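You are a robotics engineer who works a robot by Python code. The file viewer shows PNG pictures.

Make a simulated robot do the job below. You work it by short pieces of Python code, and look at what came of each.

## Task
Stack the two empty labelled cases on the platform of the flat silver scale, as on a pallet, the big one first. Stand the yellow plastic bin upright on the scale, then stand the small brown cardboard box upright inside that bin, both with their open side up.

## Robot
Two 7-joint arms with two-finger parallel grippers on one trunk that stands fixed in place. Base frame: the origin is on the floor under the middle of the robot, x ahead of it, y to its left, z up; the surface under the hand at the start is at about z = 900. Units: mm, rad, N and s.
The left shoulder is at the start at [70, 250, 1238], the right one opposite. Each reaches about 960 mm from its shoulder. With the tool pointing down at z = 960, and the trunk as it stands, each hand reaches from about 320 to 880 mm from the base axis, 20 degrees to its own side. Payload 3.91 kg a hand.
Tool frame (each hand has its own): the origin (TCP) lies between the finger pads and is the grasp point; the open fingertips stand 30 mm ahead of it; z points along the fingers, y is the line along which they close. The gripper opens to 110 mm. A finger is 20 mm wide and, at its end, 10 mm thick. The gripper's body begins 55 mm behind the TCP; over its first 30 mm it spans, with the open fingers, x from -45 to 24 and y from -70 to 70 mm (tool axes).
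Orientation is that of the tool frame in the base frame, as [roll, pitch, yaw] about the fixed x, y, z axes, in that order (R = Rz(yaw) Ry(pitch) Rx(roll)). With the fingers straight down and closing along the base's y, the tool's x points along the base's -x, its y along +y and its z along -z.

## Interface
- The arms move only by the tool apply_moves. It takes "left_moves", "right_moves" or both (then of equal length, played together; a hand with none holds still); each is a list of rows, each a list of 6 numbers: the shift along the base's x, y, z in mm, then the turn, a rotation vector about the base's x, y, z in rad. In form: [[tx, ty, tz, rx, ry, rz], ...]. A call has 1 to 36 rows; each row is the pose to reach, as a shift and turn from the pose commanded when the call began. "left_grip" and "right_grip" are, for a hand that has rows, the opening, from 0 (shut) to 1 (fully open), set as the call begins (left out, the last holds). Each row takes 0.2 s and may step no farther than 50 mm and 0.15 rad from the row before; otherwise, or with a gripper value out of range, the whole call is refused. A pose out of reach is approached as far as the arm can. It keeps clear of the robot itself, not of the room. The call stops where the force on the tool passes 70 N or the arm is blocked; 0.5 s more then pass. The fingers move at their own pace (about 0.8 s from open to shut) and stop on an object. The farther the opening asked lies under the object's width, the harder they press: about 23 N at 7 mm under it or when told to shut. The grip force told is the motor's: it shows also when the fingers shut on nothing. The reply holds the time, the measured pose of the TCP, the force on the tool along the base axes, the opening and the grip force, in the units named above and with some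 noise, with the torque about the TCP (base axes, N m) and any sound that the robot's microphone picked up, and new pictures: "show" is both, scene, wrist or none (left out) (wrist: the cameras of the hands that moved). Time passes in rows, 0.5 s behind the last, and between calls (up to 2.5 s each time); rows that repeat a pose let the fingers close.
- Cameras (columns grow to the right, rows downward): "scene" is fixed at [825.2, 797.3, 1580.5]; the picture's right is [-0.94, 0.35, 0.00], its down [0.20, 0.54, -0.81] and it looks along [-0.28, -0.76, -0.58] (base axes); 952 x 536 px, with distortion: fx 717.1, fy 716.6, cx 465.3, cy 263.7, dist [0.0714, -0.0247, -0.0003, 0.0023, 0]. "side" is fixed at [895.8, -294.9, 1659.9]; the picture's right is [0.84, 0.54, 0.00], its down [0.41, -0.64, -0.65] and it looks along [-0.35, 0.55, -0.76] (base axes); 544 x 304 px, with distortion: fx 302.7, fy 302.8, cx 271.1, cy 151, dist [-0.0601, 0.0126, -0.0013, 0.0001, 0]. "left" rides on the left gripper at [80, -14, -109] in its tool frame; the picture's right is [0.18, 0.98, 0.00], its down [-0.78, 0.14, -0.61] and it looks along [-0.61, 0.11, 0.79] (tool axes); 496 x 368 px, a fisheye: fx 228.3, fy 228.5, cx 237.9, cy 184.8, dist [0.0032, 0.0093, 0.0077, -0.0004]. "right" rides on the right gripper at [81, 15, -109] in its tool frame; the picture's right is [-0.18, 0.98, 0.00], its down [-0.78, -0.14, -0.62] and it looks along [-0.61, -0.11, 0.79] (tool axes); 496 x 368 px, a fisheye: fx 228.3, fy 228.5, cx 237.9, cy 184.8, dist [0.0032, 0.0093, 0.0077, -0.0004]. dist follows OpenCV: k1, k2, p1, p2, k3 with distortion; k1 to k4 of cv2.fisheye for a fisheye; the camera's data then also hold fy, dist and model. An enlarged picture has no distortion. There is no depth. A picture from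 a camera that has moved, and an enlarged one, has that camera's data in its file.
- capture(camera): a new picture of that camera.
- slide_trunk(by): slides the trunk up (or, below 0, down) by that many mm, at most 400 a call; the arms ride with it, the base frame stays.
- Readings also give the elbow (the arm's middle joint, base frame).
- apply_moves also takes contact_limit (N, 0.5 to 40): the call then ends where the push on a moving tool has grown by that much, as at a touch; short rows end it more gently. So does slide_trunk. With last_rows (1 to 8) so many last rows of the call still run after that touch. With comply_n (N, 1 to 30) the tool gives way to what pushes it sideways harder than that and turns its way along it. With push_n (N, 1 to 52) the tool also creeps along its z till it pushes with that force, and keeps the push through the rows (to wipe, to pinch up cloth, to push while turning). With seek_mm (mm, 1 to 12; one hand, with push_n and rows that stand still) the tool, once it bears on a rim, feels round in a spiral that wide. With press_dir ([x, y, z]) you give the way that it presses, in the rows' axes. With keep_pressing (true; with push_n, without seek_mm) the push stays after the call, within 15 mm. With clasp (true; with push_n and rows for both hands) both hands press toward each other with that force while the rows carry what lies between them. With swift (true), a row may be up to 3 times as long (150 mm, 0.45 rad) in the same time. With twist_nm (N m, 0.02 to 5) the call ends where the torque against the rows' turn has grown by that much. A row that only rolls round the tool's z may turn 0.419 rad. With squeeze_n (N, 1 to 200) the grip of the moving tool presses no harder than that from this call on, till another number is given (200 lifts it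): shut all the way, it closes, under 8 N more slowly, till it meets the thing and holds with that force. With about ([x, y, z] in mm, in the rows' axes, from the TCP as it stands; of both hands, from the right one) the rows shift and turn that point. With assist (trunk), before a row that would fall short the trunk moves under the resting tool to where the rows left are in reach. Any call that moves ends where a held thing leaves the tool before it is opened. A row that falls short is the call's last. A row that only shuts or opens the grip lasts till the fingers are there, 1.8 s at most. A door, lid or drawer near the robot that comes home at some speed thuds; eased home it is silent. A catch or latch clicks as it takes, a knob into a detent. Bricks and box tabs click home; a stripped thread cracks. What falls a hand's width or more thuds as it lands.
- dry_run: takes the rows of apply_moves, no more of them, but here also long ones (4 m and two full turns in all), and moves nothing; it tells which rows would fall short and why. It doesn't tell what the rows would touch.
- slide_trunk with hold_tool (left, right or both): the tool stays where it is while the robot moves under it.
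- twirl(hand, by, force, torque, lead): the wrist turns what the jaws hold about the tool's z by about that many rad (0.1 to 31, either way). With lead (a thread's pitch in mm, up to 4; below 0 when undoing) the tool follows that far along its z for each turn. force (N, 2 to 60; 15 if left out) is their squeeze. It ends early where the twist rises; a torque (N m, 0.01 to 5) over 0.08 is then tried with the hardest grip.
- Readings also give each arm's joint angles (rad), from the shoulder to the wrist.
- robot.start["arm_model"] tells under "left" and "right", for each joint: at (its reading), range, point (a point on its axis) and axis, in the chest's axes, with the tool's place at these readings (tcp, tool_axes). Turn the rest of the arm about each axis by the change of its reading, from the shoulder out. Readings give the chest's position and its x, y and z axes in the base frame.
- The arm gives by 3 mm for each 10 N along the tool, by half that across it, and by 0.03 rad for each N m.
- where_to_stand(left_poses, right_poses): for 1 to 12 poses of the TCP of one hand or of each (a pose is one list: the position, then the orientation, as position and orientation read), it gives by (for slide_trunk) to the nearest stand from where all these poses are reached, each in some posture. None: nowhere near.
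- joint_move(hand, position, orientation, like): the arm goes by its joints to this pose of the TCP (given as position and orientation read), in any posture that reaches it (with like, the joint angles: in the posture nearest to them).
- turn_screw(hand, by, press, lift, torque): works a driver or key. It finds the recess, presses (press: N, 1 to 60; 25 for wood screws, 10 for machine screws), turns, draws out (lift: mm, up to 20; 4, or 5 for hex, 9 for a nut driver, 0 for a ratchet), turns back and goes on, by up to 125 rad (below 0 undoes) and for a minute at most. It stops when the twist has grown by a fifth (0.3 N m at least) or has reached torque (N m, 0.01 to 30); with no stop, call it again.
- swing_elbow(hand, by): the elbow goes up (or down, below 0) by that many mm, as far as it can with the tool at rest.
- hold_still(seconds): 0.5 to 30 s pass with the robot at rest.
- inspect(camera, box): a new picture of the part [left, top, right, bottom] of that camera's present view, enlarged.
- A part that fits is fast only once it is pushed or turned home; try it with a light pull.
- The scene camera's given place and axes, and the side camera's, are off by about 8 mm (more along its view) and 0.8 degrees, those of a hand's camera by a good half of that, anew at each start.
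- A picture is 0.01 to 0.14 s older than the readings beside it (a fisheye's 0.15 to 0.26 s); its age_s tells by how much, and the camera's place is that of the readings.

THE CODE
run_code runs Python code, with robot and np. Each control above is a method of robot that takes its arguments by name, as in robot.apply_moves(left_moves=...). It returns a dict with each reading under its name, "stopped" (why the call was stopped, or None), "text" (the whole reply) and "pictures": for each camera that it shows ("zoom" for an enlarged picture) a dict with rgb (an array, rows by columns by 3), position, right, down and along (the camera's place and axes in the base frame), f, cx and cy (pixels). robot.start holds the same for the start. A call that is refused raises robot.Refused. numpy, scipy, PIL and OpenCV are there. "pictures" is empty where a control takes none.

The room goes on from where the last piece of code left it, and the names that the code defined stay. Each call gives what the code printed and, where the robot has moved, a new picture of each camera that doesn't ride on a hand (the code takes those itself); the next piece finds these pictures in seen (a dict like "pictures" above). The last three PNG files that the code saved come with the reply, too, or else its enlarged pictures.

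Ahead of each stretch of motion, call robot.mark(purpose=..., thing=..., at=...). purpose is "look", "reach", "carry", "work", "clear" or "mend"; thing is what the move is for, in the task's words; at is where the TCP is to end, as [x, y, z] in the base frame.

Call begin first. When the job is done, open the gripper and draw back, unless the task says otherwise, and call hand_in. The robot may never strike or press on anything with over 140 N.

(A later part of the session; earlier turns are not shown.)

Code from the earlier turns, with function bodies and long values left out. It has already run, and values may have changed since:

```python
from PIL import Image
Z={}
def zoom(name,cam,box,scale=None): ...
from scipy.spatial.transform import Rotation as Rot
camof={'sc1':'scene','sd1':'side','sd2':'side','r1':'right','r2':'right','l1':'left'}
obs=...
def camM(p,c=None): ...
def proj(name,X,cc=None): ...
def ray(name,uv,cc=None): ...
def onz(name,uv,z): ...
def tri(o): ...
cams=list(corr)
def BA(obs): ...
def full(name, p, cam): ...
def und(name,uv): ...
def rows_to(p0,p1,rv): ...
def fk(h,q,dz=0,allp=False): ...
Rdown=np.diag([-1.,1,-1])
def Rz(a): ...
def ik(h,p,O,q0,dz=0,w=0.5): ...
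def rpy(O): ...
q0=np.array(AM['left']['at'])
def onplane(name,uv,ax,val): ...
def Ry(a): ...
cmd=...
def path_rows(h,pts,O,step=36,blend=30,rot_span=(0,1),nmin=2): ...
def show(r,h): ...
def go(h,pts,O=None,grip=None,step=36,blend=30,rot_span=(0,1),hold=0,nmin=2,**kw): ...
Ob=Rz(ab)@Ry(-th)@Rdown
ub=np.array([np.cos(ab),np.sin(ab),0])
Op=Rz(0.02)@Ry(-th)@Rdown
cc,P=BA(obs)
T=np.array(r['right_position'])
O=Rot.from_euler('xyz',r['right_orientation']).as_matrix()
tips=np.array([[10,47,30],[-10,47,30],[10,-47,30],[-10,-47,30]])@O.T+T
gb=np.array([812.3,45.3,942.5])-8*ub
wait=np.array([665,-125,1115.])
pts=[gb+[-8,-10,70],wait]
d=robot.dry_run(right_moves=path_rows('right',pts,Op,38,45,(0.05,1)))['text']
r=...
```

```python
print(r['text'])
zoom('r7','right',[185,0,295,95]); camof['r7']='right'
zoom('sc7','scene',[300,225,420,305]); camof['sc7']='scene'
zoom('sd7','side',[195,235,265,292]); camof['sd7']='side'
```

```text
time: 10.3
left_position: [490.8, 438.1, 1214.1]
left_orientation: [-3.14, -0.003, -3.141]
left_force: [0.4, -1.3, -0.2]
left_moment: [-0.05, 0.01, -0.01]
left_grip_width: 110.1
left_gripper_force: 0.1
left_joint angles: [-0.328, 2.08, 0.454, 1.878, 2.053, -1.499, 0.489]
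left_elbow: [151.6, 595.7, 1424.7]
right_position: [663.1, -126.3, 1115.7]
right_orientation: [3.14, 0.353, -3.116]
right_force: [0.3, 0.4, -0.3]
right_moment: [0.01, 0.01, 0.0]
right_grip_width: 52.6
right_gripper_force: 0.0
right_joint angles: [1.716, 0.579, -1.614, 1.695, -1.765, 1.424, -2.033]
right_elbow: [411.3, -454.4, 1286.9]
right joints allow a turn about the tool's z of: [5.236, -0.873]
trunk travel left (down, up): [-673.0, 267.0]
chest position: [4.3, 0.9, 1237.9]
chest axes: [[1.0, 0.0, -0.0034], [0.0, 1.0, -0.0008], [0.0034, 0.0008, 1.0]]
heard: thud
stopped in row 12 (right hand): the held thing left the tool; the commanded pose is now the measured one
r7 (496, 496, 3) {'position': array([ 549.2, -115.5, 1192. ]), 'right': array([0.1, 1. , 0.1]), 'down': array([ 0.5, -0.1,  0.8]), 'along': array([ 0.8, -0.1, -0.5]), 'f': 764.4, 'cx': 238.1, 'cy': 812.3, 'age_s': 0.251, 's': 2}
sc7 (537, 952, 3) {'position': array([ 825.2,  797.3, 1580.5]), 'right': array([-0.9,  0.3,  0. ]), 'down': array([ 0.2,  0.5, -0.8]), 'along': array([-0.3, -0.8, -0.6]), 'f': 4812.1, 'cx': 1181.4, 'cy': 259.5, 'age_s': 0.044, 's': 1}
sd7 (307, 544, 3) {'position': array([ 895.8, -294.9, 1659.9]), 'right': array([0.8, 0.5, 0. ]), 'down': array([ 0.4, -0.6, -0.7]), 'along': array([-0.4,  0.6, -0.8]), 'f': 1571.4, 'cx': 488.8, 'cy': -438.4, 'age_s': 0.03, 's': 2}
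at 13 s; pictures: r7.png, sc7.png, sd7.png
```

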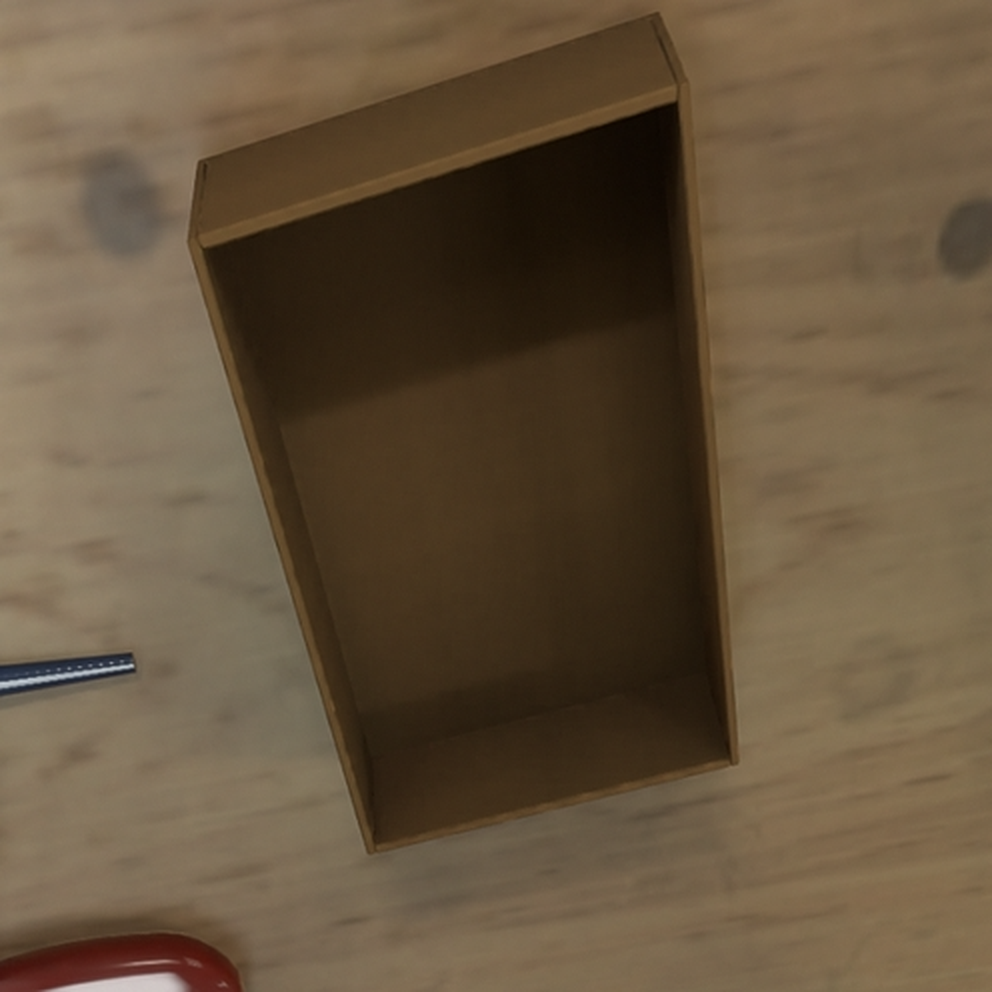

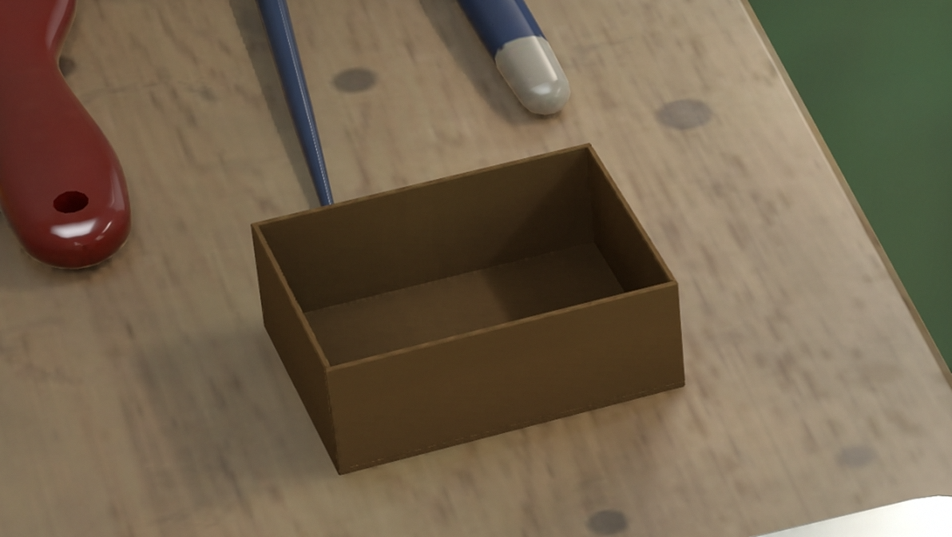

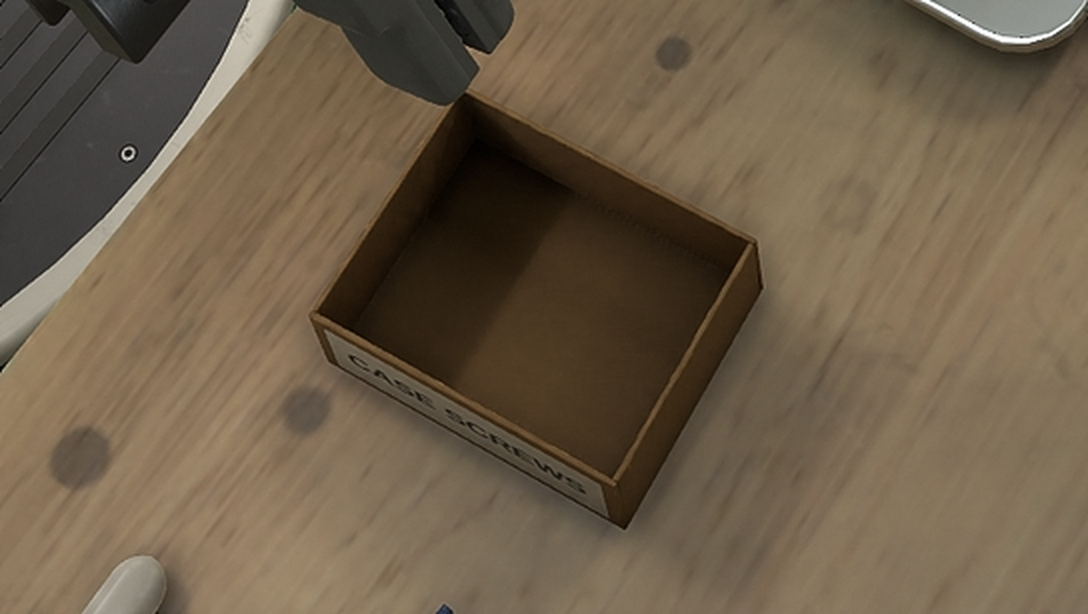

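```python
obs['n1']={'r7':(689,79),'sc7':(678,283),'sd7':(467,91)}
obs['n2']={'r7':(739,765),'sc7':(326,370),'sd7':(758,240)}
obs['n3']={'r7':(367,855),'sc7':(250,224),'sd7':(616,488)}
obs['n4']={'r7':(187,238),'sc7':(590,143),'sd7':(309,315)}
obs['k2'].update(r7=(969,238),sc7=(607,522),sd7=(673,53))
cc,P=BA(obs); corr=cc
for c in cams: print(c,cc[c][:3],np.degrees(cc[c][3:]))
for k in ('A','B','C','D','T','d1','d3','k2','n1','n2','n3','n4','b1'): print(k,P[k],{n:(proj(n,P[k],cc)[0]-uv).round(1).tolist() for n,uv in obs[k].items()})
yb=np.radians(-4.8); Obin=Rz(yb)@Rdown
tg=np.array([645,412,1140.])
q1,e=ik('left',tg,Obin,np.array([1.48,1,-1.15,1.5,1.45,-1.85,0.4])); print(q1.round(2).tolist(),e)
print([fk('left',q0+(q1-q0)*s)[0].round(0).tolist() for s in np.linspace(0,1,9)])
robot.mark(purpose='reach',thing='yellow plastic bin',at=[668,410,1005])
try:
    r=robot.joint_move(hand='left',position=list(map(float,tg)),orientation=list(map(float,rpy(Obin))),like=list(map(float,q1)))
    show(r,'left'); print(r['text'])
    cmd['left']=[tg.copy(),Obin] if r['stopped'] is None else [np.array(r['left_position']),Rot.from_euler('xyz',r['left_orientation']).as_matrix()]
    c=robot.capture(camera='left'); full('LF',c['pictures']['left'],'left')
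    Image.fromarray(Z['LF']['rgb']).resize((992,736),Image.LANCZOS).save('left.png')
except robot.Refused as e: print('refused',e)
```

```text
scene [ 0.7  0.1 -1.4] [ 0.  -0.4  0. ]
side [-3.7 -5.3 -8.3] [-0.1 -0.7 -0.9]
left [-2.2  1.7  2.1] [ 0.6  0.4 -0.2]
right [ 0.1 -3.8  7.3] [-0.3  0.8  0. ]
A [ 530.5  275.4 1027.5] {'sc1': [-4.8, -0.3], 'sd1': [-1.4, 1.0], 'r1': [2.0, 3.6], 'l1': [0.5, -0.9]}
B [ 762.6  253.4 1027.1] {'sc1': [0.2, 0.0], 'sd1': [0.1, -1.0], 'r1': [-1.3, 0.6]}
C [ 776.7  401.  1027.5] {'sc1': [0.1, 0.2], 'sd1': [-0.1, 0.4]}
D [ 544.2  421.2 1026.9] {'sc1': [0.4, 0.0], 'sd1': [0.9, 2.6], 'r1': [0.6, -2.0], 'l1': [-0.5, 0.7]}
T [590.1 189.6 922.2] {'sd2': [0.0, -0.7], 'sd1': [-0.3, -0.9], 'r2': [-1.0, 0.2], 'l1': [0.3, 0.1]}
d1 [615.2 201.8 921.2] {'r2': [-0.2, -0.5], 'sd2': [1.4, -1.0], 'l1': [-0.5, 0.3]}
d3 [674.6 179.1 921.9] {'r2': [-0.1, -1.3], 'sd2': [1.5, 0.9], 'l1': [-0.1, 0.1]}
k2 [644.7 -42.3 902.3] {'sd2': [1.0, 1.9], 'r2': [-0.4, 2.2], 'sc1': [-0.2, 0.1], 'r7': [0.7, -0.6], 'sc7': [0.7, -0.9], 'sd7': [0.5, 1.0]}
n1 [614.5 -85.4 931.3] {'r7': [-0.4, 0.6], 'sc7': [-0.0, 2.1], 'sd7': [-4.0, -6.3]}
n2 [698.  -80.1 932. ] {'r7': [0.4, 0.1], 'sc7': [-0.5, 0.2], 'sd7': [-1.0, 0.1]}
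n3 [ 702.2 -143.7  931.4] {'r7': [1.1, -0.1], 'sc7': [-0.3, -0.2], 'sd7': [-1.0, 0.6]}
n4 [ 618.5 -149.1  931.5] {'r7': [-0.3, -0.1], 'sc7': [0.3, -0.3], 'sd7': [1.1, 0.0]}
b1 [756.3  46.2 932.3] {'r2': [0.2, 0.1], 'sd2': [1.7, 0.9], 'sc1': [0.2, -1.0], 'r4': [0.1, -0.3], 'sc4': [0.2, 0.5]}
[1.47, 0.93, -1.17, 1.44, 1.47, -1.88, 0.4] 0.00012630606872822495
[[487.0, 438.0, 1218.0], [470.0, 514.0, 1215.0], [456.0, 566.0, 1191.0], [458.0, 588.0, 1153.0], [478.0, 583.0, 1115.0], [514.0, 556.0, 1089.0], [559.0, 512.0, 1083.0], [605.0, 462.0, 1100.0], [645.0, 412.0, 1140.0]]
t
  18.5
  stopped
  None
  position=[645.2, 412.3, 1138.6]
  orientation=[-3.14, 0.002, 3.059]
  force=[0.5, 0.2, 0.1]
  moment=[0.0, 0.02, 0.0]
  grip_width=110.1
  gripper_force=0.0
  joint angles=[1.482, 0.942, -1.185, 1.464, 1.482, -1.873, 0.415]
  elbow=[317.6, 562.6, 1224.3]
  chest
  [5.5, 1.2, 1237.9]
time: 18.5
left_position: [645.2, 412.3, 1138.6]
left_orientation: [-3.14, 0.002, 3.059]
left_force: [0.5, 0.2, 0.1]
left_moment: [0.0, 0.02, 0.0]
left_grip_width: 110.1
left_gripper_force: 0.0
left_joint angles: [1.482, 0.942, -1.185, 1.464, 1.482, -1.873, 0.415]
left_elbow: [317.6, 562.6, 1224.3]
right_position: [663.4, -126.4, 1115.5]
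right_orientation: [-3.141, 0.352, -3.115]
right_force: [-0.4, 0.7, 0.0]
right_moment: [0.03, -0.01, 0.01]
right_grip_width: 0.9
right_gripper_force: 0.0
right_joint angles: [1.714, 0.579, -1.613, 1.696, -1.766, 1.428, -2.033]
right_elbow: [414.8, -451.1, 1288.6]
trunk travel left (down, up): [-673.0, 267.0]
chest position: [5.5, 1.2, 1237.9]
chest axes: [[1.0, 0.0, -0.0043], [0.0, 1.0, -0.0008], [0.0043, 0.0008, 1.0]]
at 19 s; pictures: scene, side, left.png
```

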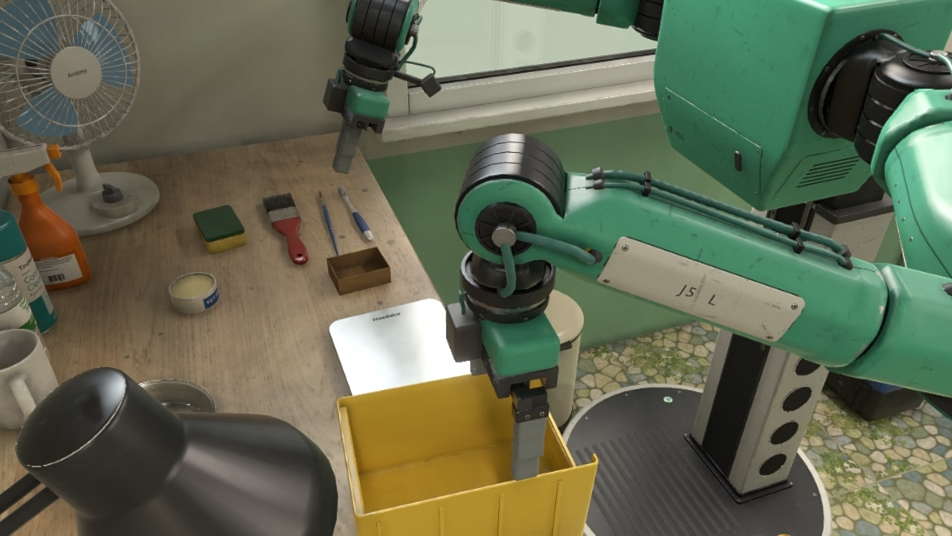

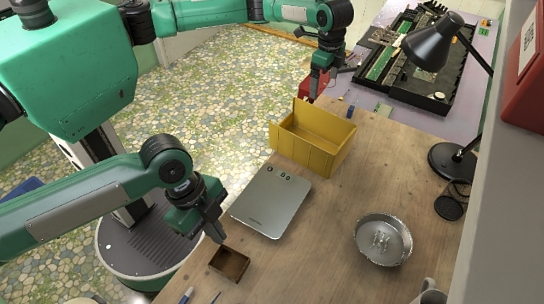

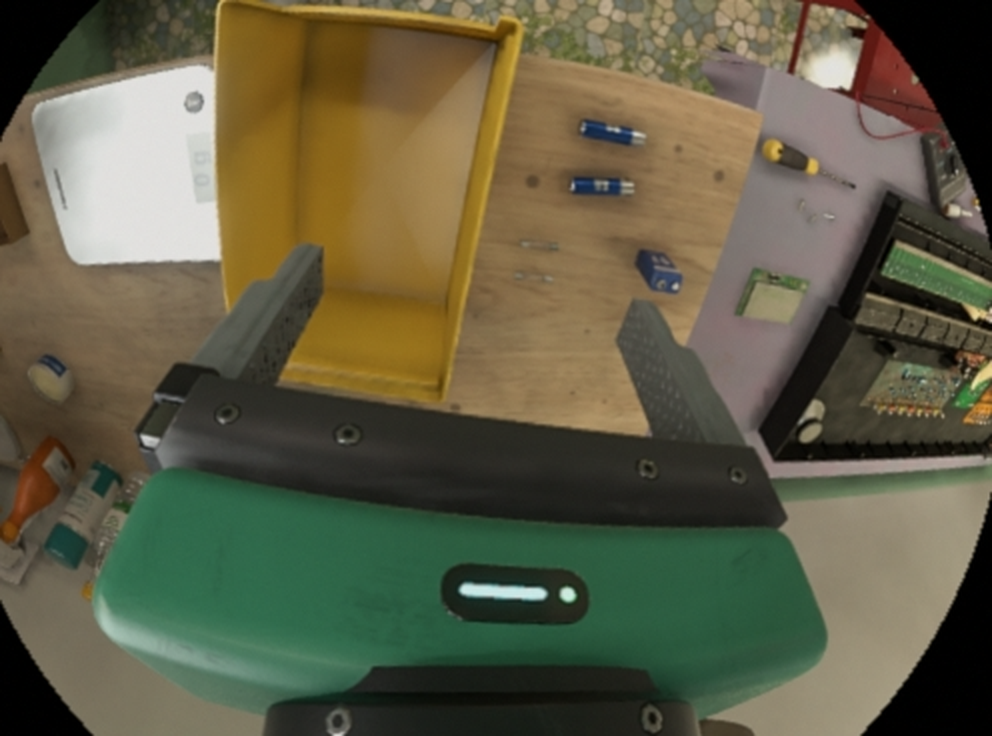

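```python
zoom('l2','left',[195,0,295,75]); camof['l2']='left'
zoom('l3','left',[180,105,290,215]); camof['l3']='left'
for uv in ((283,508),(416,477),(543,448),(665,421)):
    o,d=ray('sc1',uv); n=np.array([-np.sin(yb),np.cos(yb),0]); t=((P['D']+2*n)-o)@n/(d@n); print('rib',o+t*d)
```

```text
l2 (496, 496, 3) {'position': array([ 564. ,  403.7, 1248.7]), 'right': array([-0.1,  1. , -0. ]), 'down': array([0.8, 0.1, 0.6]), 'along': array([ 0.6,  0.1, -0.8]), 'f': 865.4, 'cx': 211.3, 'cy': 933.0, 'age_s': 0.206, 's': 2}
l3 (496, 496, 3) {'position': array([ 564. ,  403.7, 1248.7]), 'right': array([-0.1,  1. , -0. ]), 'down': array([0.8, 0.1, 0.6]), 'along': array([ 0.6,  0.1, -0.8]), 'f': 968.1, 'cx': 261.4, 'cy': 362.0, 'age_s': 0.206, 's': 2}
rib [ 758.1  405.3 1018.5]
rib [ 700.   410.1 1018.2]
rib [ 642.2  415.  1017.5]
rib [ 584.3  419.8 1016.2]
at 19 s; pictures: l2.png, l3.png
```

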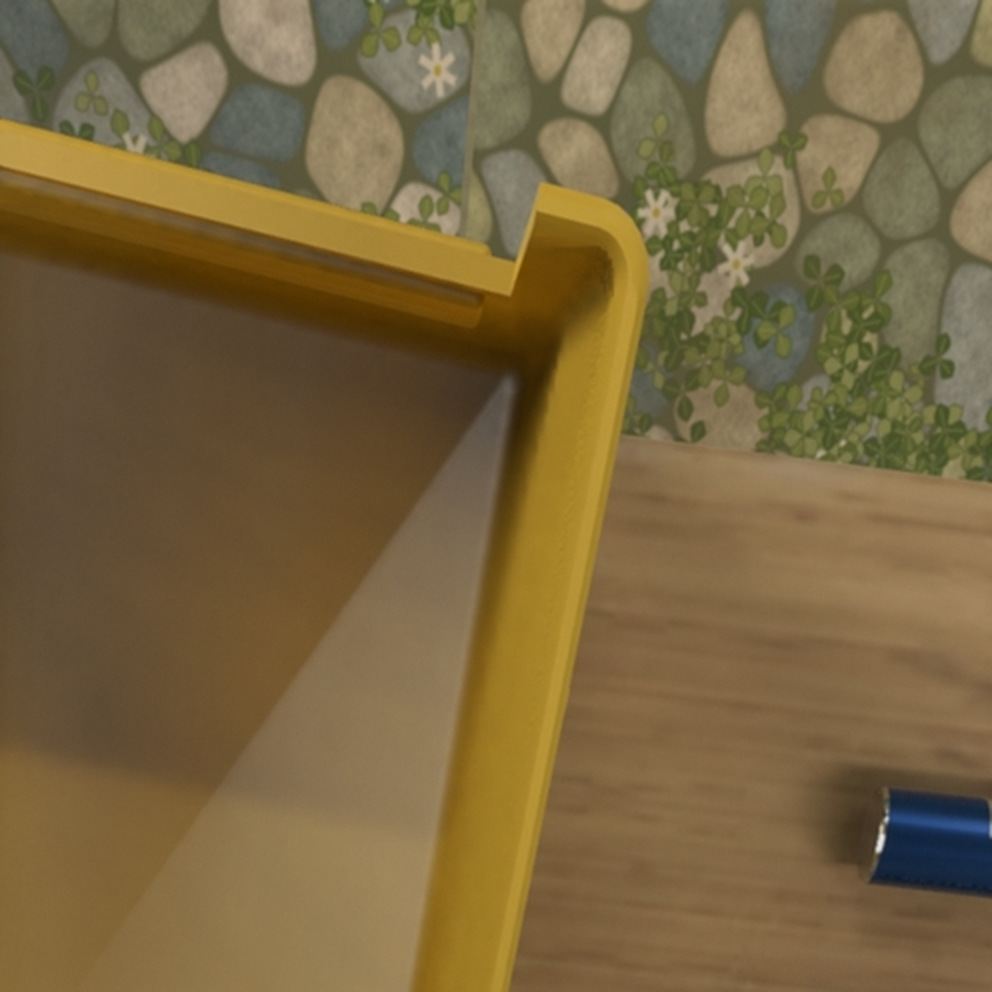

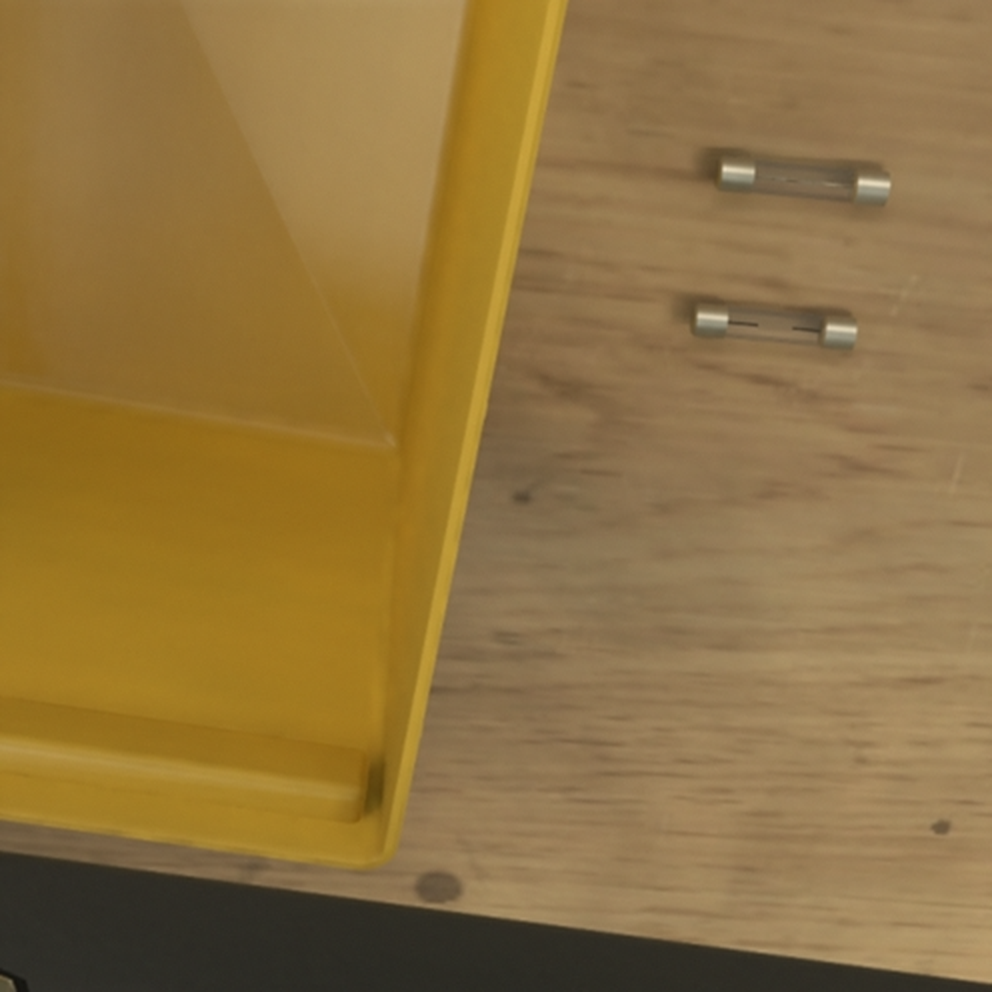

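```python
del obs['n1']['sd7']
obs['lip']={'l2':(541,183),'l1':(819,420),'sc1':(738,365)}
obs['C']['l3']=(397,873); obs['D']['l2']=(661,209)
cc,P=BA(obs); corr=cc
for c in cams: print(c,cc[c][:3],np.degrees(cc[c][3:]))
for k in ('A','B','C','D','lip','T','d1','d3','k2','n1','n2','n3','n4','b1'): print(k,P[k],{n:(proj(n,P[k],cc)[0]-uv).round(1).tolist() for n,uv in obs[k].items()})
zr=P['D'][2]
w=np.array([onz(n,uv,zr) for n,uv in (('l2',(633,310)),('l2',(504,980)),('l3',(558,10)),('l3',(398,820)))]); print(w)
kk=np.polyfit(w[:,0],w[:,1],1); print(np.degrees(np.arctan(kk[0])),np.polyval(kk,667))
zs=P['d1'][2]
S=np.array([onz('r2',uv,zs) for uv in [(175,275),(730,146),(785,205),(712,595),(675,628),(215,713),(166,680),(123,335)]]);print(S,S.mean(0))
S=np.array([onz('sd2',uv,zs) for uv in [(440,47),(249,296),(255,336),(480,463),(530,455),(700,178),(692,143),(478,44)]]);print(S.mean(0))
Lc=cmd['left'][0]; da=0.022-yb
print(robot.dry_run(left_moves=[list(np.array(p)-Lc)+[0,0,a] for p,a in (([667,410,1080],0),([667,410,1000],0),([667,410,1050],0),([654,164,1050],da),([654,164,1015],da),([654,164,1110],da),([560,400,1180],da))])['text'])
```

```text
scene [ 1.2  1.2 -0. ] [-0.1 -0.4 -0.1]
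side [-4.9 -4.4 -6.5] [-0.1 -0.7 -1. ]
left [-1.4  4.1 -0.1] [ 0.5  0.4 -0.4]
right [ 0.7 -3.4  6.2] [-0.4  0.9 -0. ]
A [ 530.4  275.4 1028.2] {'sc1': [-5.2, -1.1], 'sd1': [-1.1, 0.9], 'r1': [0.9, 4.1], 'l1': [0.9, -1.2]}
B [ 761.8  253.1 1027.5] {'sc1': [0.0, -0.0], 'sd1': [0.2, -1.2], 'r1': [-1.6, 0.2]}
C [ 775.8  400.  1027.3] {'sc1': [0.6, -0.4], 'sd1': [-1.2, 1.3], 'l3': [0.3, 0.7]}
D [ 544.6  422.1 1027.6] {'sc1': [1.0, 0.8], 'sd1': [2.5, 1.5], 'r1': [1.5, -1.5], 'l1': [-0.5, -0.2], 'l2': [-0.3, 0.2]}
lip [ 543.7  410.8 1026.7] {'l2': [0.3, -0.2], 'l1': [-1.0, 0.3], 'sc1': [-0.7, 0.8]}
T [589.5 189.6 923.1] {'sd2': [-0.1, -0.8], 'sd1': [-0.3, -1.0], 'r2': [-1.3, 0.1], 'l1': [0.4, 0.2]}
d1 [614.6 201.9 922.1] {'r2': [-0.3, -0.5], 'sd2': [1.5, -1.2], 'l1': [-0.5, 0.2]}
d3 [674.  179.  922.8] {'r2': [-0.1, -1.0], 'sd2': [1.9, 0.8], 'l1': [-0.1, -0.1]}
k2 [643.7 -42.  903.4] {'sd2': [0.9, 1.8], 'r2': [0.2, 2.2], 'sc1': [-0.2, 0.1], 'r7': [0.4, -0.5], 'sc7': [0.8, -0.7], 'sd7': [0.2, 0.7]}
n1 [613.4 -85.  933. ] {'r7': [-0.0, 0.1], 'sc7': [0.3, 0.0]}
n2 [696.9 -79.9 933.1] {'r7': [0.2, 0.2], 'sc7': [-0.7, 0.5], 'sd7': [-1.3, -0.3]}
n3 [ 700.9 -143.4  932.6] {'r7': [0.9, 0.2], 'sc7': [-0.3, 0.2], 'sd7': [-1.8, 0.3]}
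n4 [ 617.4 -148.5  932.7] {'r7': [-0.2, 0.0], 'sc7': [0.0, 0.1], 'sd7': [0.2, -0.2]}
b1 [755.3  46.  933.3] {'r2': [0.2, 0.0], 'sd2': [1.9, 0.8], 'sc1': [0.1, -1.0], 'r4': [0.1, -0.3], 'sc4': [0.1, 0.4]}
[[ 551.8  420.6 1027.6]
 [ 611.   415.1 1027.6]
 [ 640.1  412.  1027.6]
 [ 764.4  399.6 1027.6]]
-5.665934653809465 409.34057869387254
[[563.7  15.1 922.1]
 [560.7 192.7 922.1]
 [580.9 213.4 922.1]
 [714.6 214.  922.1]
 [726.3 201.9 922.1]
 [730.5  15.9 922.1]
 [711.5  -3.1 922.1]
 [578.7  -4.6 922.1]] [645.9 105.7 922.1]
[647.1 103.1 922.1]
every row is in reach
at 19 s; pictures: scene, side
```

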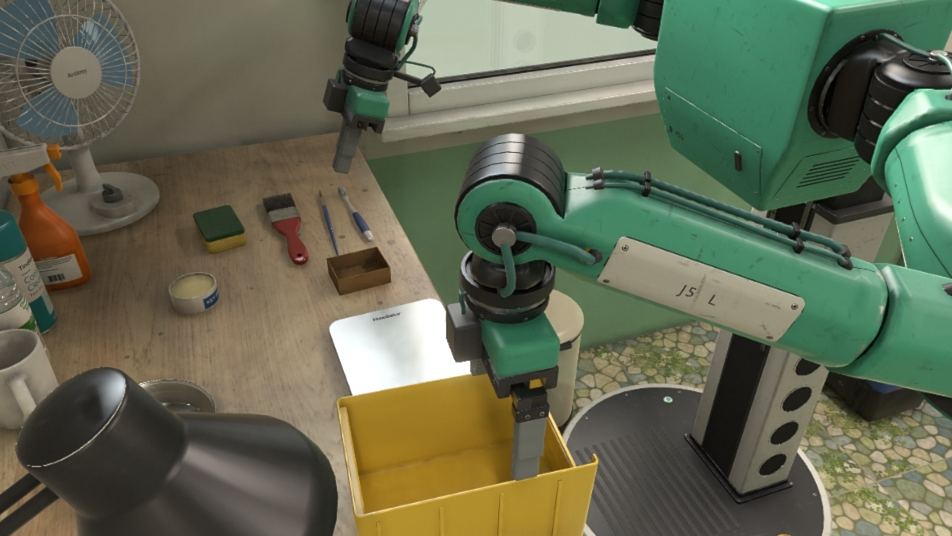

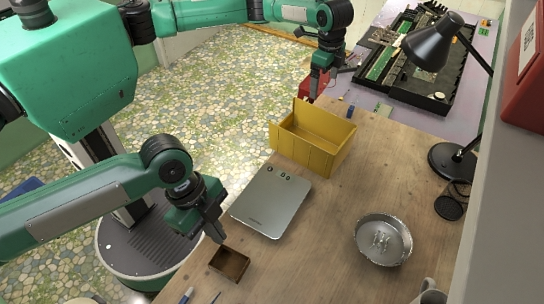

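```python
yb=np.radians(-5.4); Obin=Rz(yb)@Rdown
gbin=np.array([666,409.5,1003.])
robot.mark(purpose='reach',thing='yellow plastic bin',at=list(map(float,gbin)))
r=go('left',[[665,409.6,1070],gbin],Obin,grip=0.4,step=30,rot_span=(0,0.5))
if r['stopped'] is None:
    r=robot.apply_moves(left_moves=[[0]*6],left_grip=0,squeeze_n=200); print(r['text'])
    grasp_bin=(np.array(r['left_position']),Rot.from_euler('xyz',r['left_orientation']).as_matrix())
c=robot.capture(camera='left'); full('LF2',c['pictures']['left'],'left')
Image.fromarray(Z['LF2']['rgb']).resize((992,736),Image.LANCZOS).save('left.png')
zoom('sd8','side',[250,78,375,185]); camof['sd8']='side'
```

```text
t
  20.5
  stopped
  None
  position=[665.6, 410.7, 1002.5]
  orientation=[-3.139, -0.004, 3.051]
  force=[-0.9, -0.1, -0.1]
  moment=[-0.01, -0.02, 0.01]
  grip_width=43.6
  gripper_force=0.0
  joint angles=[1.299, 0.916, -1.255, 1.407, 1.395, -1.637, 0.367]
  elbow=[320.3, 557.1, 1173.1]
  chest
  [4.4, 1.0, 1239.1]
time: 21.5
left_position: [664.7, 411.0, 1003.4]
left_orientation: [-3.128, -0.001, 3.054]
left_force: [1.6, 1.1, 2.5]
left_mean force: [-0.01, -0.19, 1.1]
left_moment: [-0.52, 0.08, 0.04]
left_grip_width: 2.9
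left_gripper_force: 22.7
left_joint angles: [1.297, 0.92, -1.25, 1.405, 1.403, -1.635, 0.365]
left_elbow: [321.3, 556.0, 1177.9]
right_position: [663.2, -126.3, 1115.7]
right_orientation: [-3.141, 0.352, -3.115]
right_force: [0.4, 0.0, 0.0]
right_mean force: [-0.02, -0.25, 0.06]
right_moment: [-0.02, 0.01, 0.01]
right_grip_width: 0.9
right_gripper_force: 0.0
right_joint angles: [1.716, 0.579, -1.613, 1.696, -1.765, 1.429, -2.032]
right_elbow: [412.0, -453.0, 1284.4]
left joints allow a turn about the tool's z of: [3.316, -2.618]
trunk travel left (down, up): [-673.0, 267.0]
chest position: [4.2, 1.0, 1239.1]
chest axes: [[1.0, -0.0001, -0.0043], [0.0001, 1.0, -0.0008], [0.0043, 0.0008, 1.0]]
sd8 (307, 544, 3) {'position': array([ 895.8, -294.9, 1659.9]), 'right': array([0.8, 0.5, 0. ]), 'down': array([ 0.4, -0.6, -0.7]), 'along': array([-0.4,  0.6, -0.8]), 'f': 862.0, 'cx': 152.7, 'cy': 209.5, 'age_s': 0.048, 's': 2}
at 22 s; pictures: scene, side, left.png, sd8.png
```

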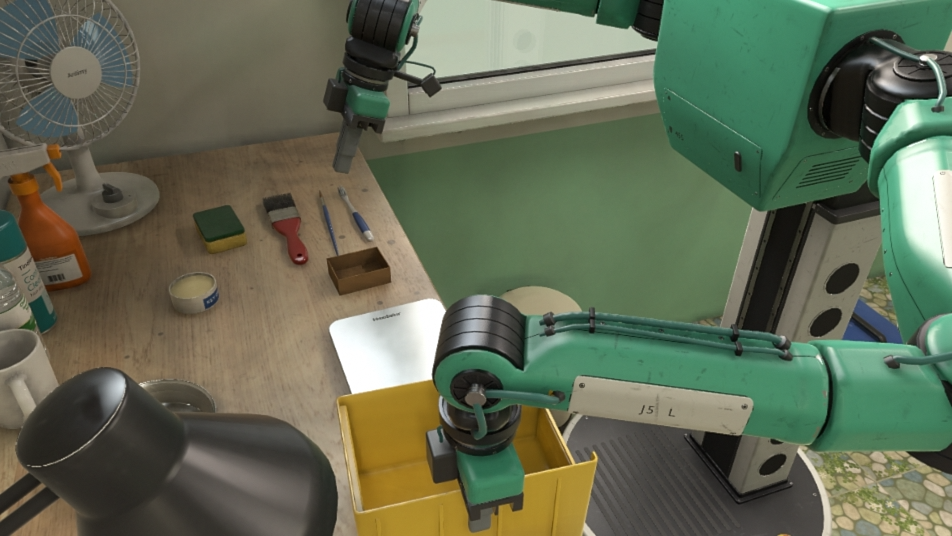

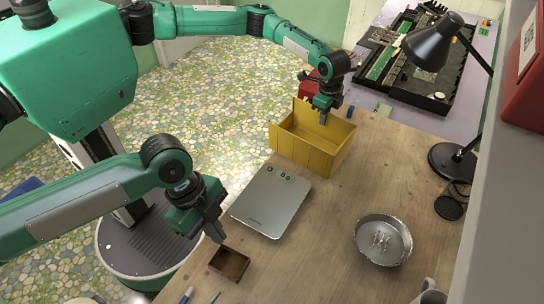

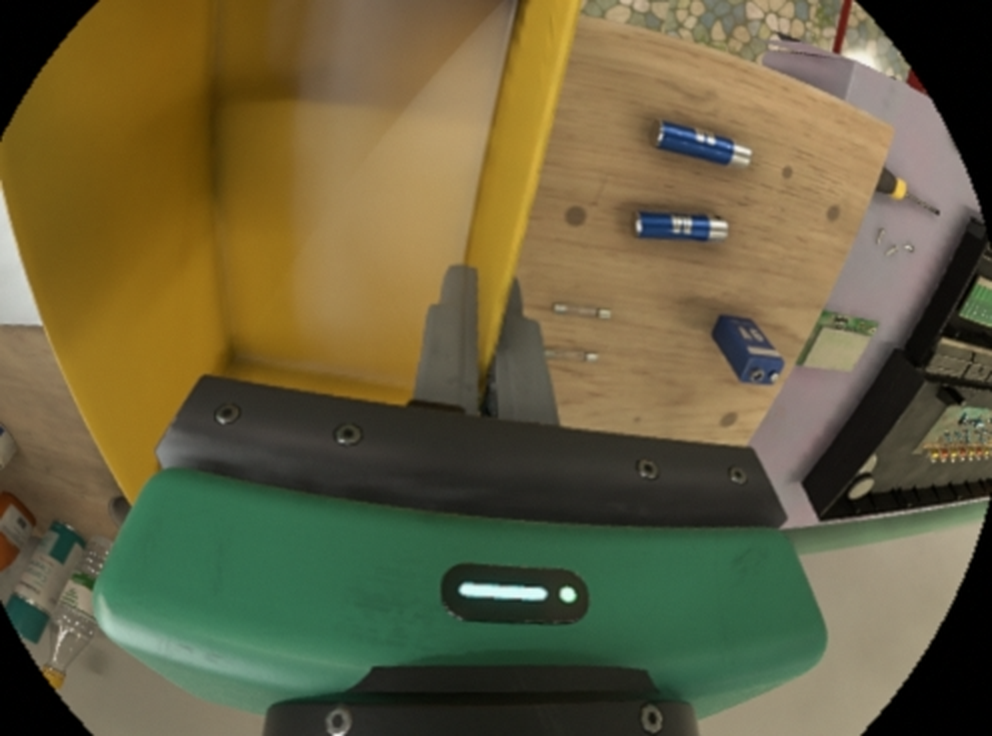

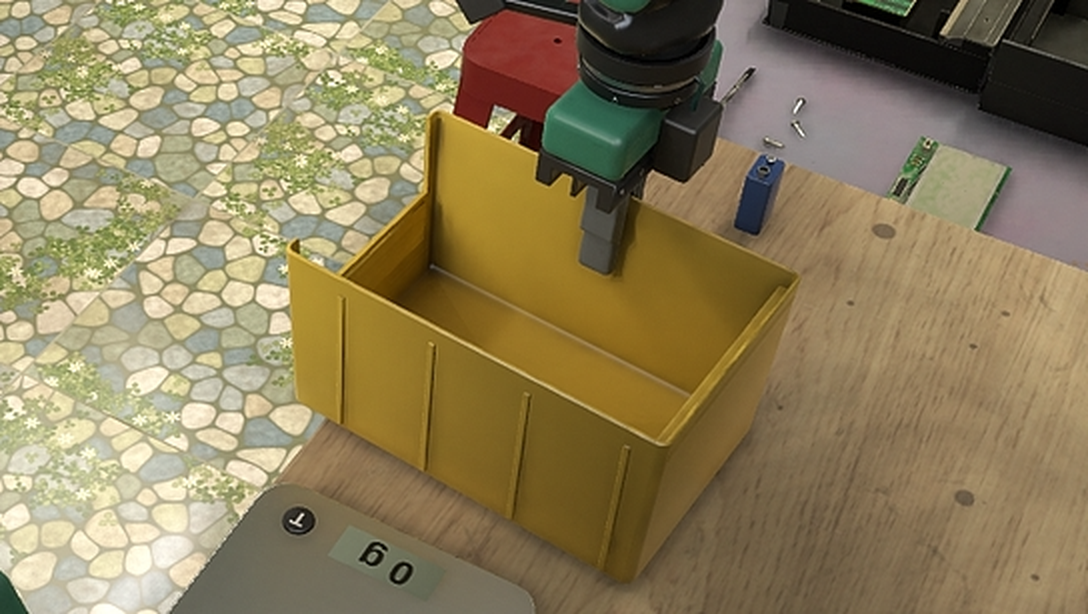

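```python
fl=np.array([onz('l2',uv,906) for uv in ((500,450),(415,990))]); print(fl, np.polyval(kk,fl[:,0])-1.3-fl[:,1])
def Rx(a): return Rot.from_rotvec([a,0,0]).as_matrix()
Oset=Rz(0.015)@Rx(-0.032)@Rdown
setp=np.array([650.5,165,1022.])
robot.mark(purpose='carry',thing='yellow plastic bin',at=list(map(float,setp)))
r=go('left',[gbin+[0,0,48],[652,190,1051],setp+[0,0,17]],Oset,step=28,blend=25,rot_span=(0.0,0.6),hold=0)
print(r['text'])
zoom('sd9','side',[215,120,350,250]); camof['sd9']='side'
zoom('sc9','scene',[270,190,540,430]); camof['sc9']='scene'
c=robot.capture(camera='left'); full('LF3',c['pictures']['left'],'left')
Image.fromarray(Z['LF3']['rgb']).resize((992,736),Image.LANCZOS).save('left.png')
```

```text
[[561.  412.6 906. ]
 [637.8 405.9 906. ]] [6.  5.1]
t
  25.6
  stopped
  None
  position=[649.9, 164.3, 1037.8]
  orientation=[-3.11, -0.002, -3.129]
  force=[0.1, -0.4, -4.0]
  moment=[0.22, 0.07, 0.01]
  grip_width=2.9
  gripper_force=23.4
  joint angles=[1.354, 0.572, -1.265, 1.545, 1.398, -1.721, 0.944]
  elbow=[411.7, 454.0, 1169.9]
  chest
  [7.0, 0.4, 1238.2]
time: 25.6
left_position: [649.9, 164.3, 1037.8]
left_orientation: [-3.11, -0.002, -3.129]
left_force: [0.1, -0.4, -4.0]
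left_moment: [0.22, 0.07, 0.01]
left_grip_width: 2.9
left_gripper_force: 23.4
left_joint angles: [1.354, 0.572, -1.265, 1.545, 1.398, -1.721, 0.944]
left_elbow: [411.7, 454.0, 1169.9]
right_position: [664.5, -126.3, 1115.7]
right_orientation: [-3.141, 0.352, -3.115]
right_force: [0.4, 0.2, -0.3]
right_moment: [0.01, -0.03, 0.01]
right_grip_width: 0.9
right_gripper_force: 0.0
right_joint angles: [1.716, 0.581, -1.613, 1.7, -1.765, 1.429, -2.032]
right_elbow: [411.6, -454.3, 1287.0]
left joints allow a turn about the tool's z of: [3.84, -2.094]
trunk travel left (down, up): [-673.0, 267.0]
chest position: [7.0, 0.4, 1238.2]
chest axes: [[1.0, 0.0, -0.0049], [0.0, 1.0, -0.0001], [0.0049, 0.0001, 1.0]]
sd9 (307, 544, 3) {'position': array([ 895.8, -294.9, 1659.9]), 'right': array([0.8, 0.5, 0. ]), 'down': array([ 0.4, -0.6, -0.7]), 'along': array([-0.4,  0.6, -0.8]), 'f': 708.6, 'cx': 244.8, 'cy': 72.7, 'age_s': 0.054, 's': 2}
sc9 (537, 952, 3) {'position': array([ 825.2,  797.3, 1580.5]), 'right': array([-0.9,  0.3,  0. ]), 'down': array([ 0.2,  0.5, -0.8]), 'along': array([-0.3, -0.8, -0.6]), 'f': 1607.3, 'cx': 610.5, 'cy': 165.1, 'age_s': 0.035, 's': 1}
at 26 s; pictures: scene, side, sd9.png, sc9.png, left.png
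```

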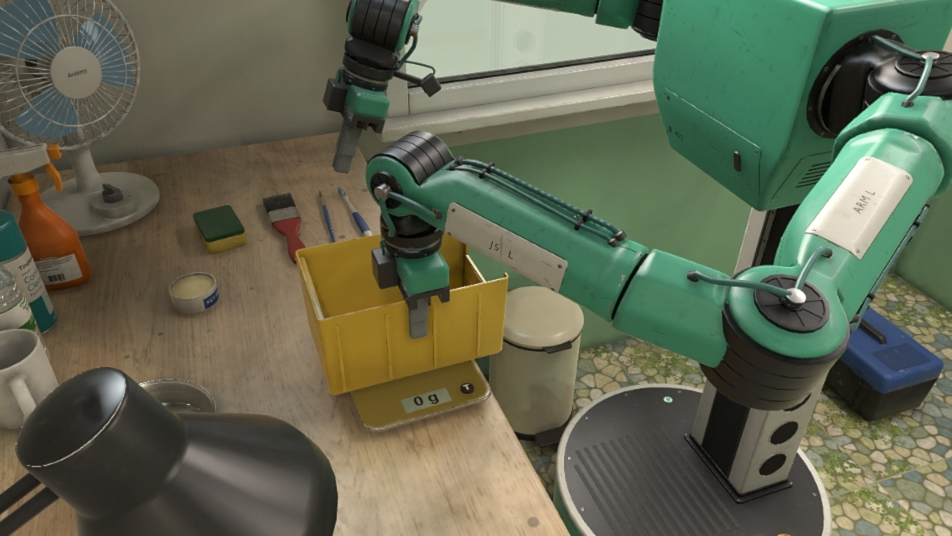

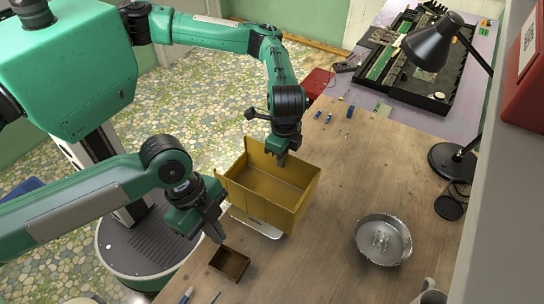

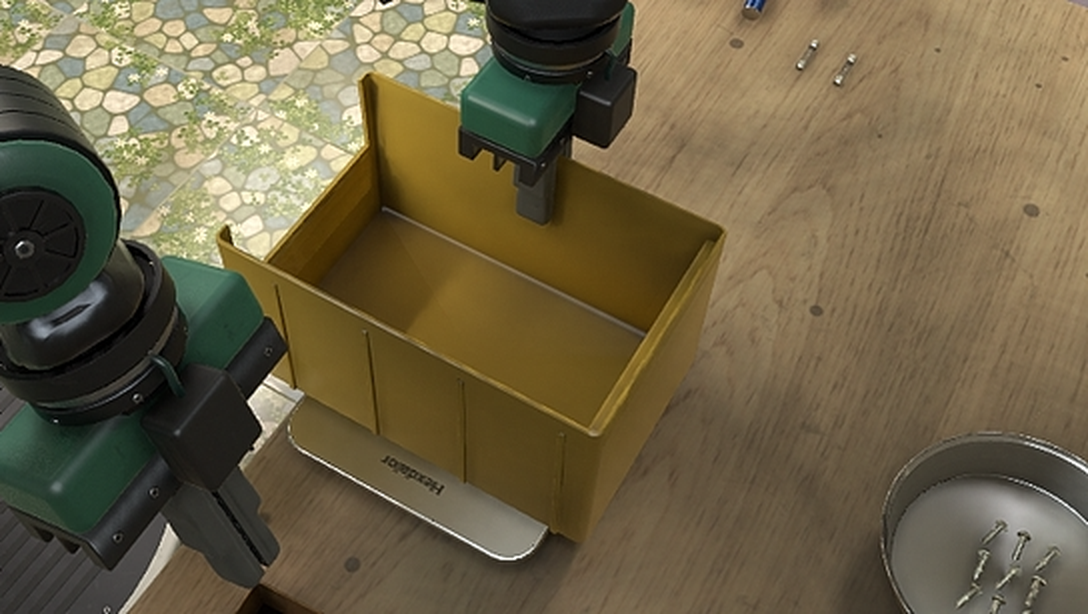

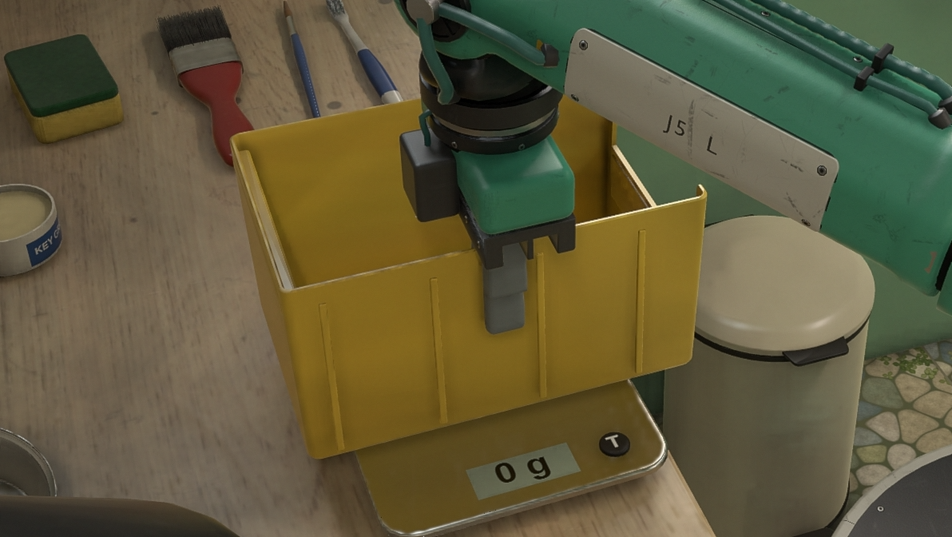

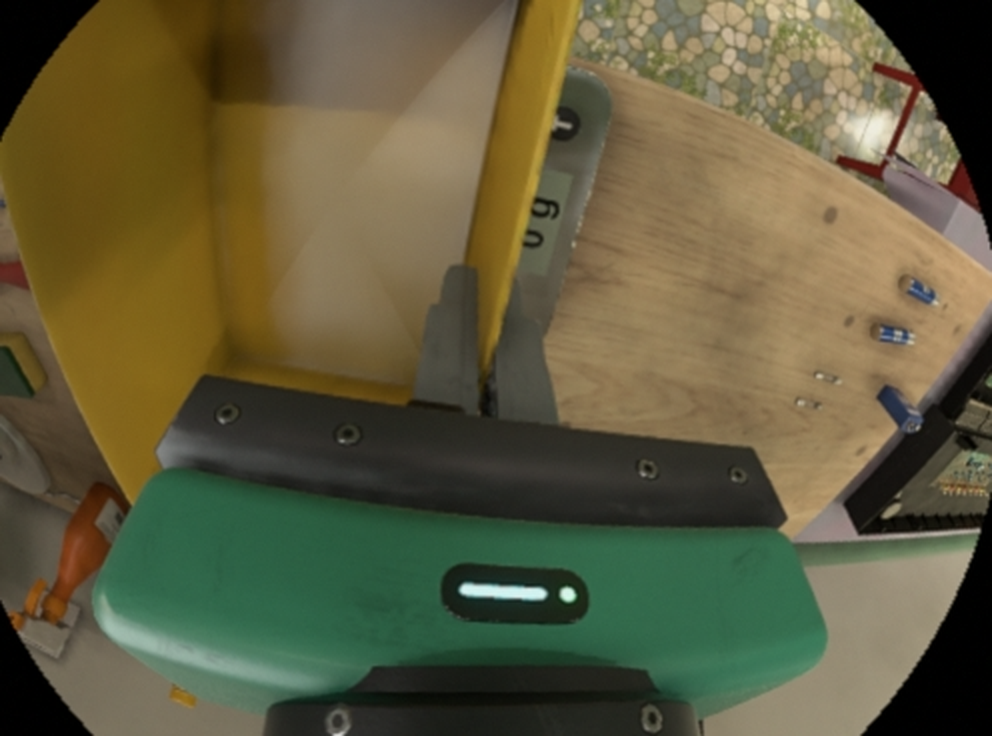

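```python
Bn=tri({'sd9':(595,437),'sc9':(229,136)}); Cn=tri({'sd9':(728,229),'sc9':(282,293)}); Dn=tri({'sd9':(368,70),'sc9':(708,197)})
print(Bn,Cn,Dn,(Bn+Dn)/2)
print('bottom',onz('sc9',(312,461),939),onz('sc9',(692,364),939),onz('sd9',(580,546),938))
print('T',onz('sc9',(614,443),924),'scale',[onz('sc9',uv,922.5) for uv in ((357,455),(630,380),(520,504))])
```

```text
[ 759.    17.2 1064.4] [ 759.   164.9 1063.8] [ 526.6  163.4 1062.7] [ 642.8   90.3 1063.5]
bottom [755.7 159.  939. ] [530.7 159.8 939. ] [755.1  20.  938. ]
T [591.  190.1 924. ] scale [array([729.3, 146.9, 922.5]), array([563.1, 143.4, 922.5]), array([654.8, 213.9, 922.5])]
at 26 s; pictures: none, as the robot has not moved
```

```python
setp=np.array([652.5,167,1022.])
robot.mark(purpose='carry',thing='yellow plastic bin',at=list(map(float,setp)))
r=go('left',[setp+[0,0,-1.5]],Oset,step=4,contact_limit=3.0)
print(r['text'])
zoom('sc10','scene',[300,300,520,440]); camof['sc10']='scene'
```

```text
t
  27.7
  stopped
  None
  position=[651.5, 168.1, 1021.7]
  orientation=[-3.111, -0.002, -3.129]
  force=[0.9, 0.4, -3.4]
  moment=[0.26, 0.0, 0.01]
  grip_width=2.9
  gripper_force=23.1
  joint angles=[1.33, 0.576, -1.272, 1.536, 1.379, -1.698, 0.93]
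  elbow=[405.9, 454.1, 1160.9]
  chest
  [6.9, 0.5, 1238.2]
time: 27.7
left_position: [651.5, 168.1, 1021.7]
left_orientation: [-3.111, -0.002, -3.129]
left_force: [0.9, 0.4, -3.4]
left_moment: [0.26, 0.0, 0.01]
left_grip_width: 2.9
left_gripper_force: 23.1
left_joint angles: [1.33, 0.576, -1.272, 1.536, 1.379, -1.698, 0.93]
left_elbow: [405.9, 454.1, 1160.9]
right_position: [664.5, -126.3, 1115.7]
right_orientation: [-3.141, 0.352, -3.115]
right_force: [-0.1, -1.5, 1.0]
right_moment: [0.01, -0.01, -0.01]
right_grip_width: 0.9
right_gripper_force: 0.0
right_joint angles: [1.716, 0.581, -1.613, 1.7, -1.765, 1.429, -2.032]
right_elbow: [411.6, -454.3, 1287.0]
left joints allow a turn about the tool's z of: [3.84, -2.094]
trunk travel left (down, up): [-673.0, 267.0]
chest position: [6.9, 0.5, 1238.2]
chest axes: [[1.0, 0.0, -0.0049], [0.0, 1.0, -0.0001], [0.0049, 0.0001, 1.0]]
sc10 (537, 952, 3) {'position': array([ 825.2,  797.3, 1580.5]), 'right': array([-0.9,  0.3,  0. ]), 'down': array([ 0.2,  0.5, -0.8]), 'along': array([-0.3, -0.8, -0.6]), 'f': 2760.2, 'cx': 688.1, 'cy': -139.7, 'age_s': 0.038, 's': 1}
at 28 s; pictures: scene, side, sc10.png
```

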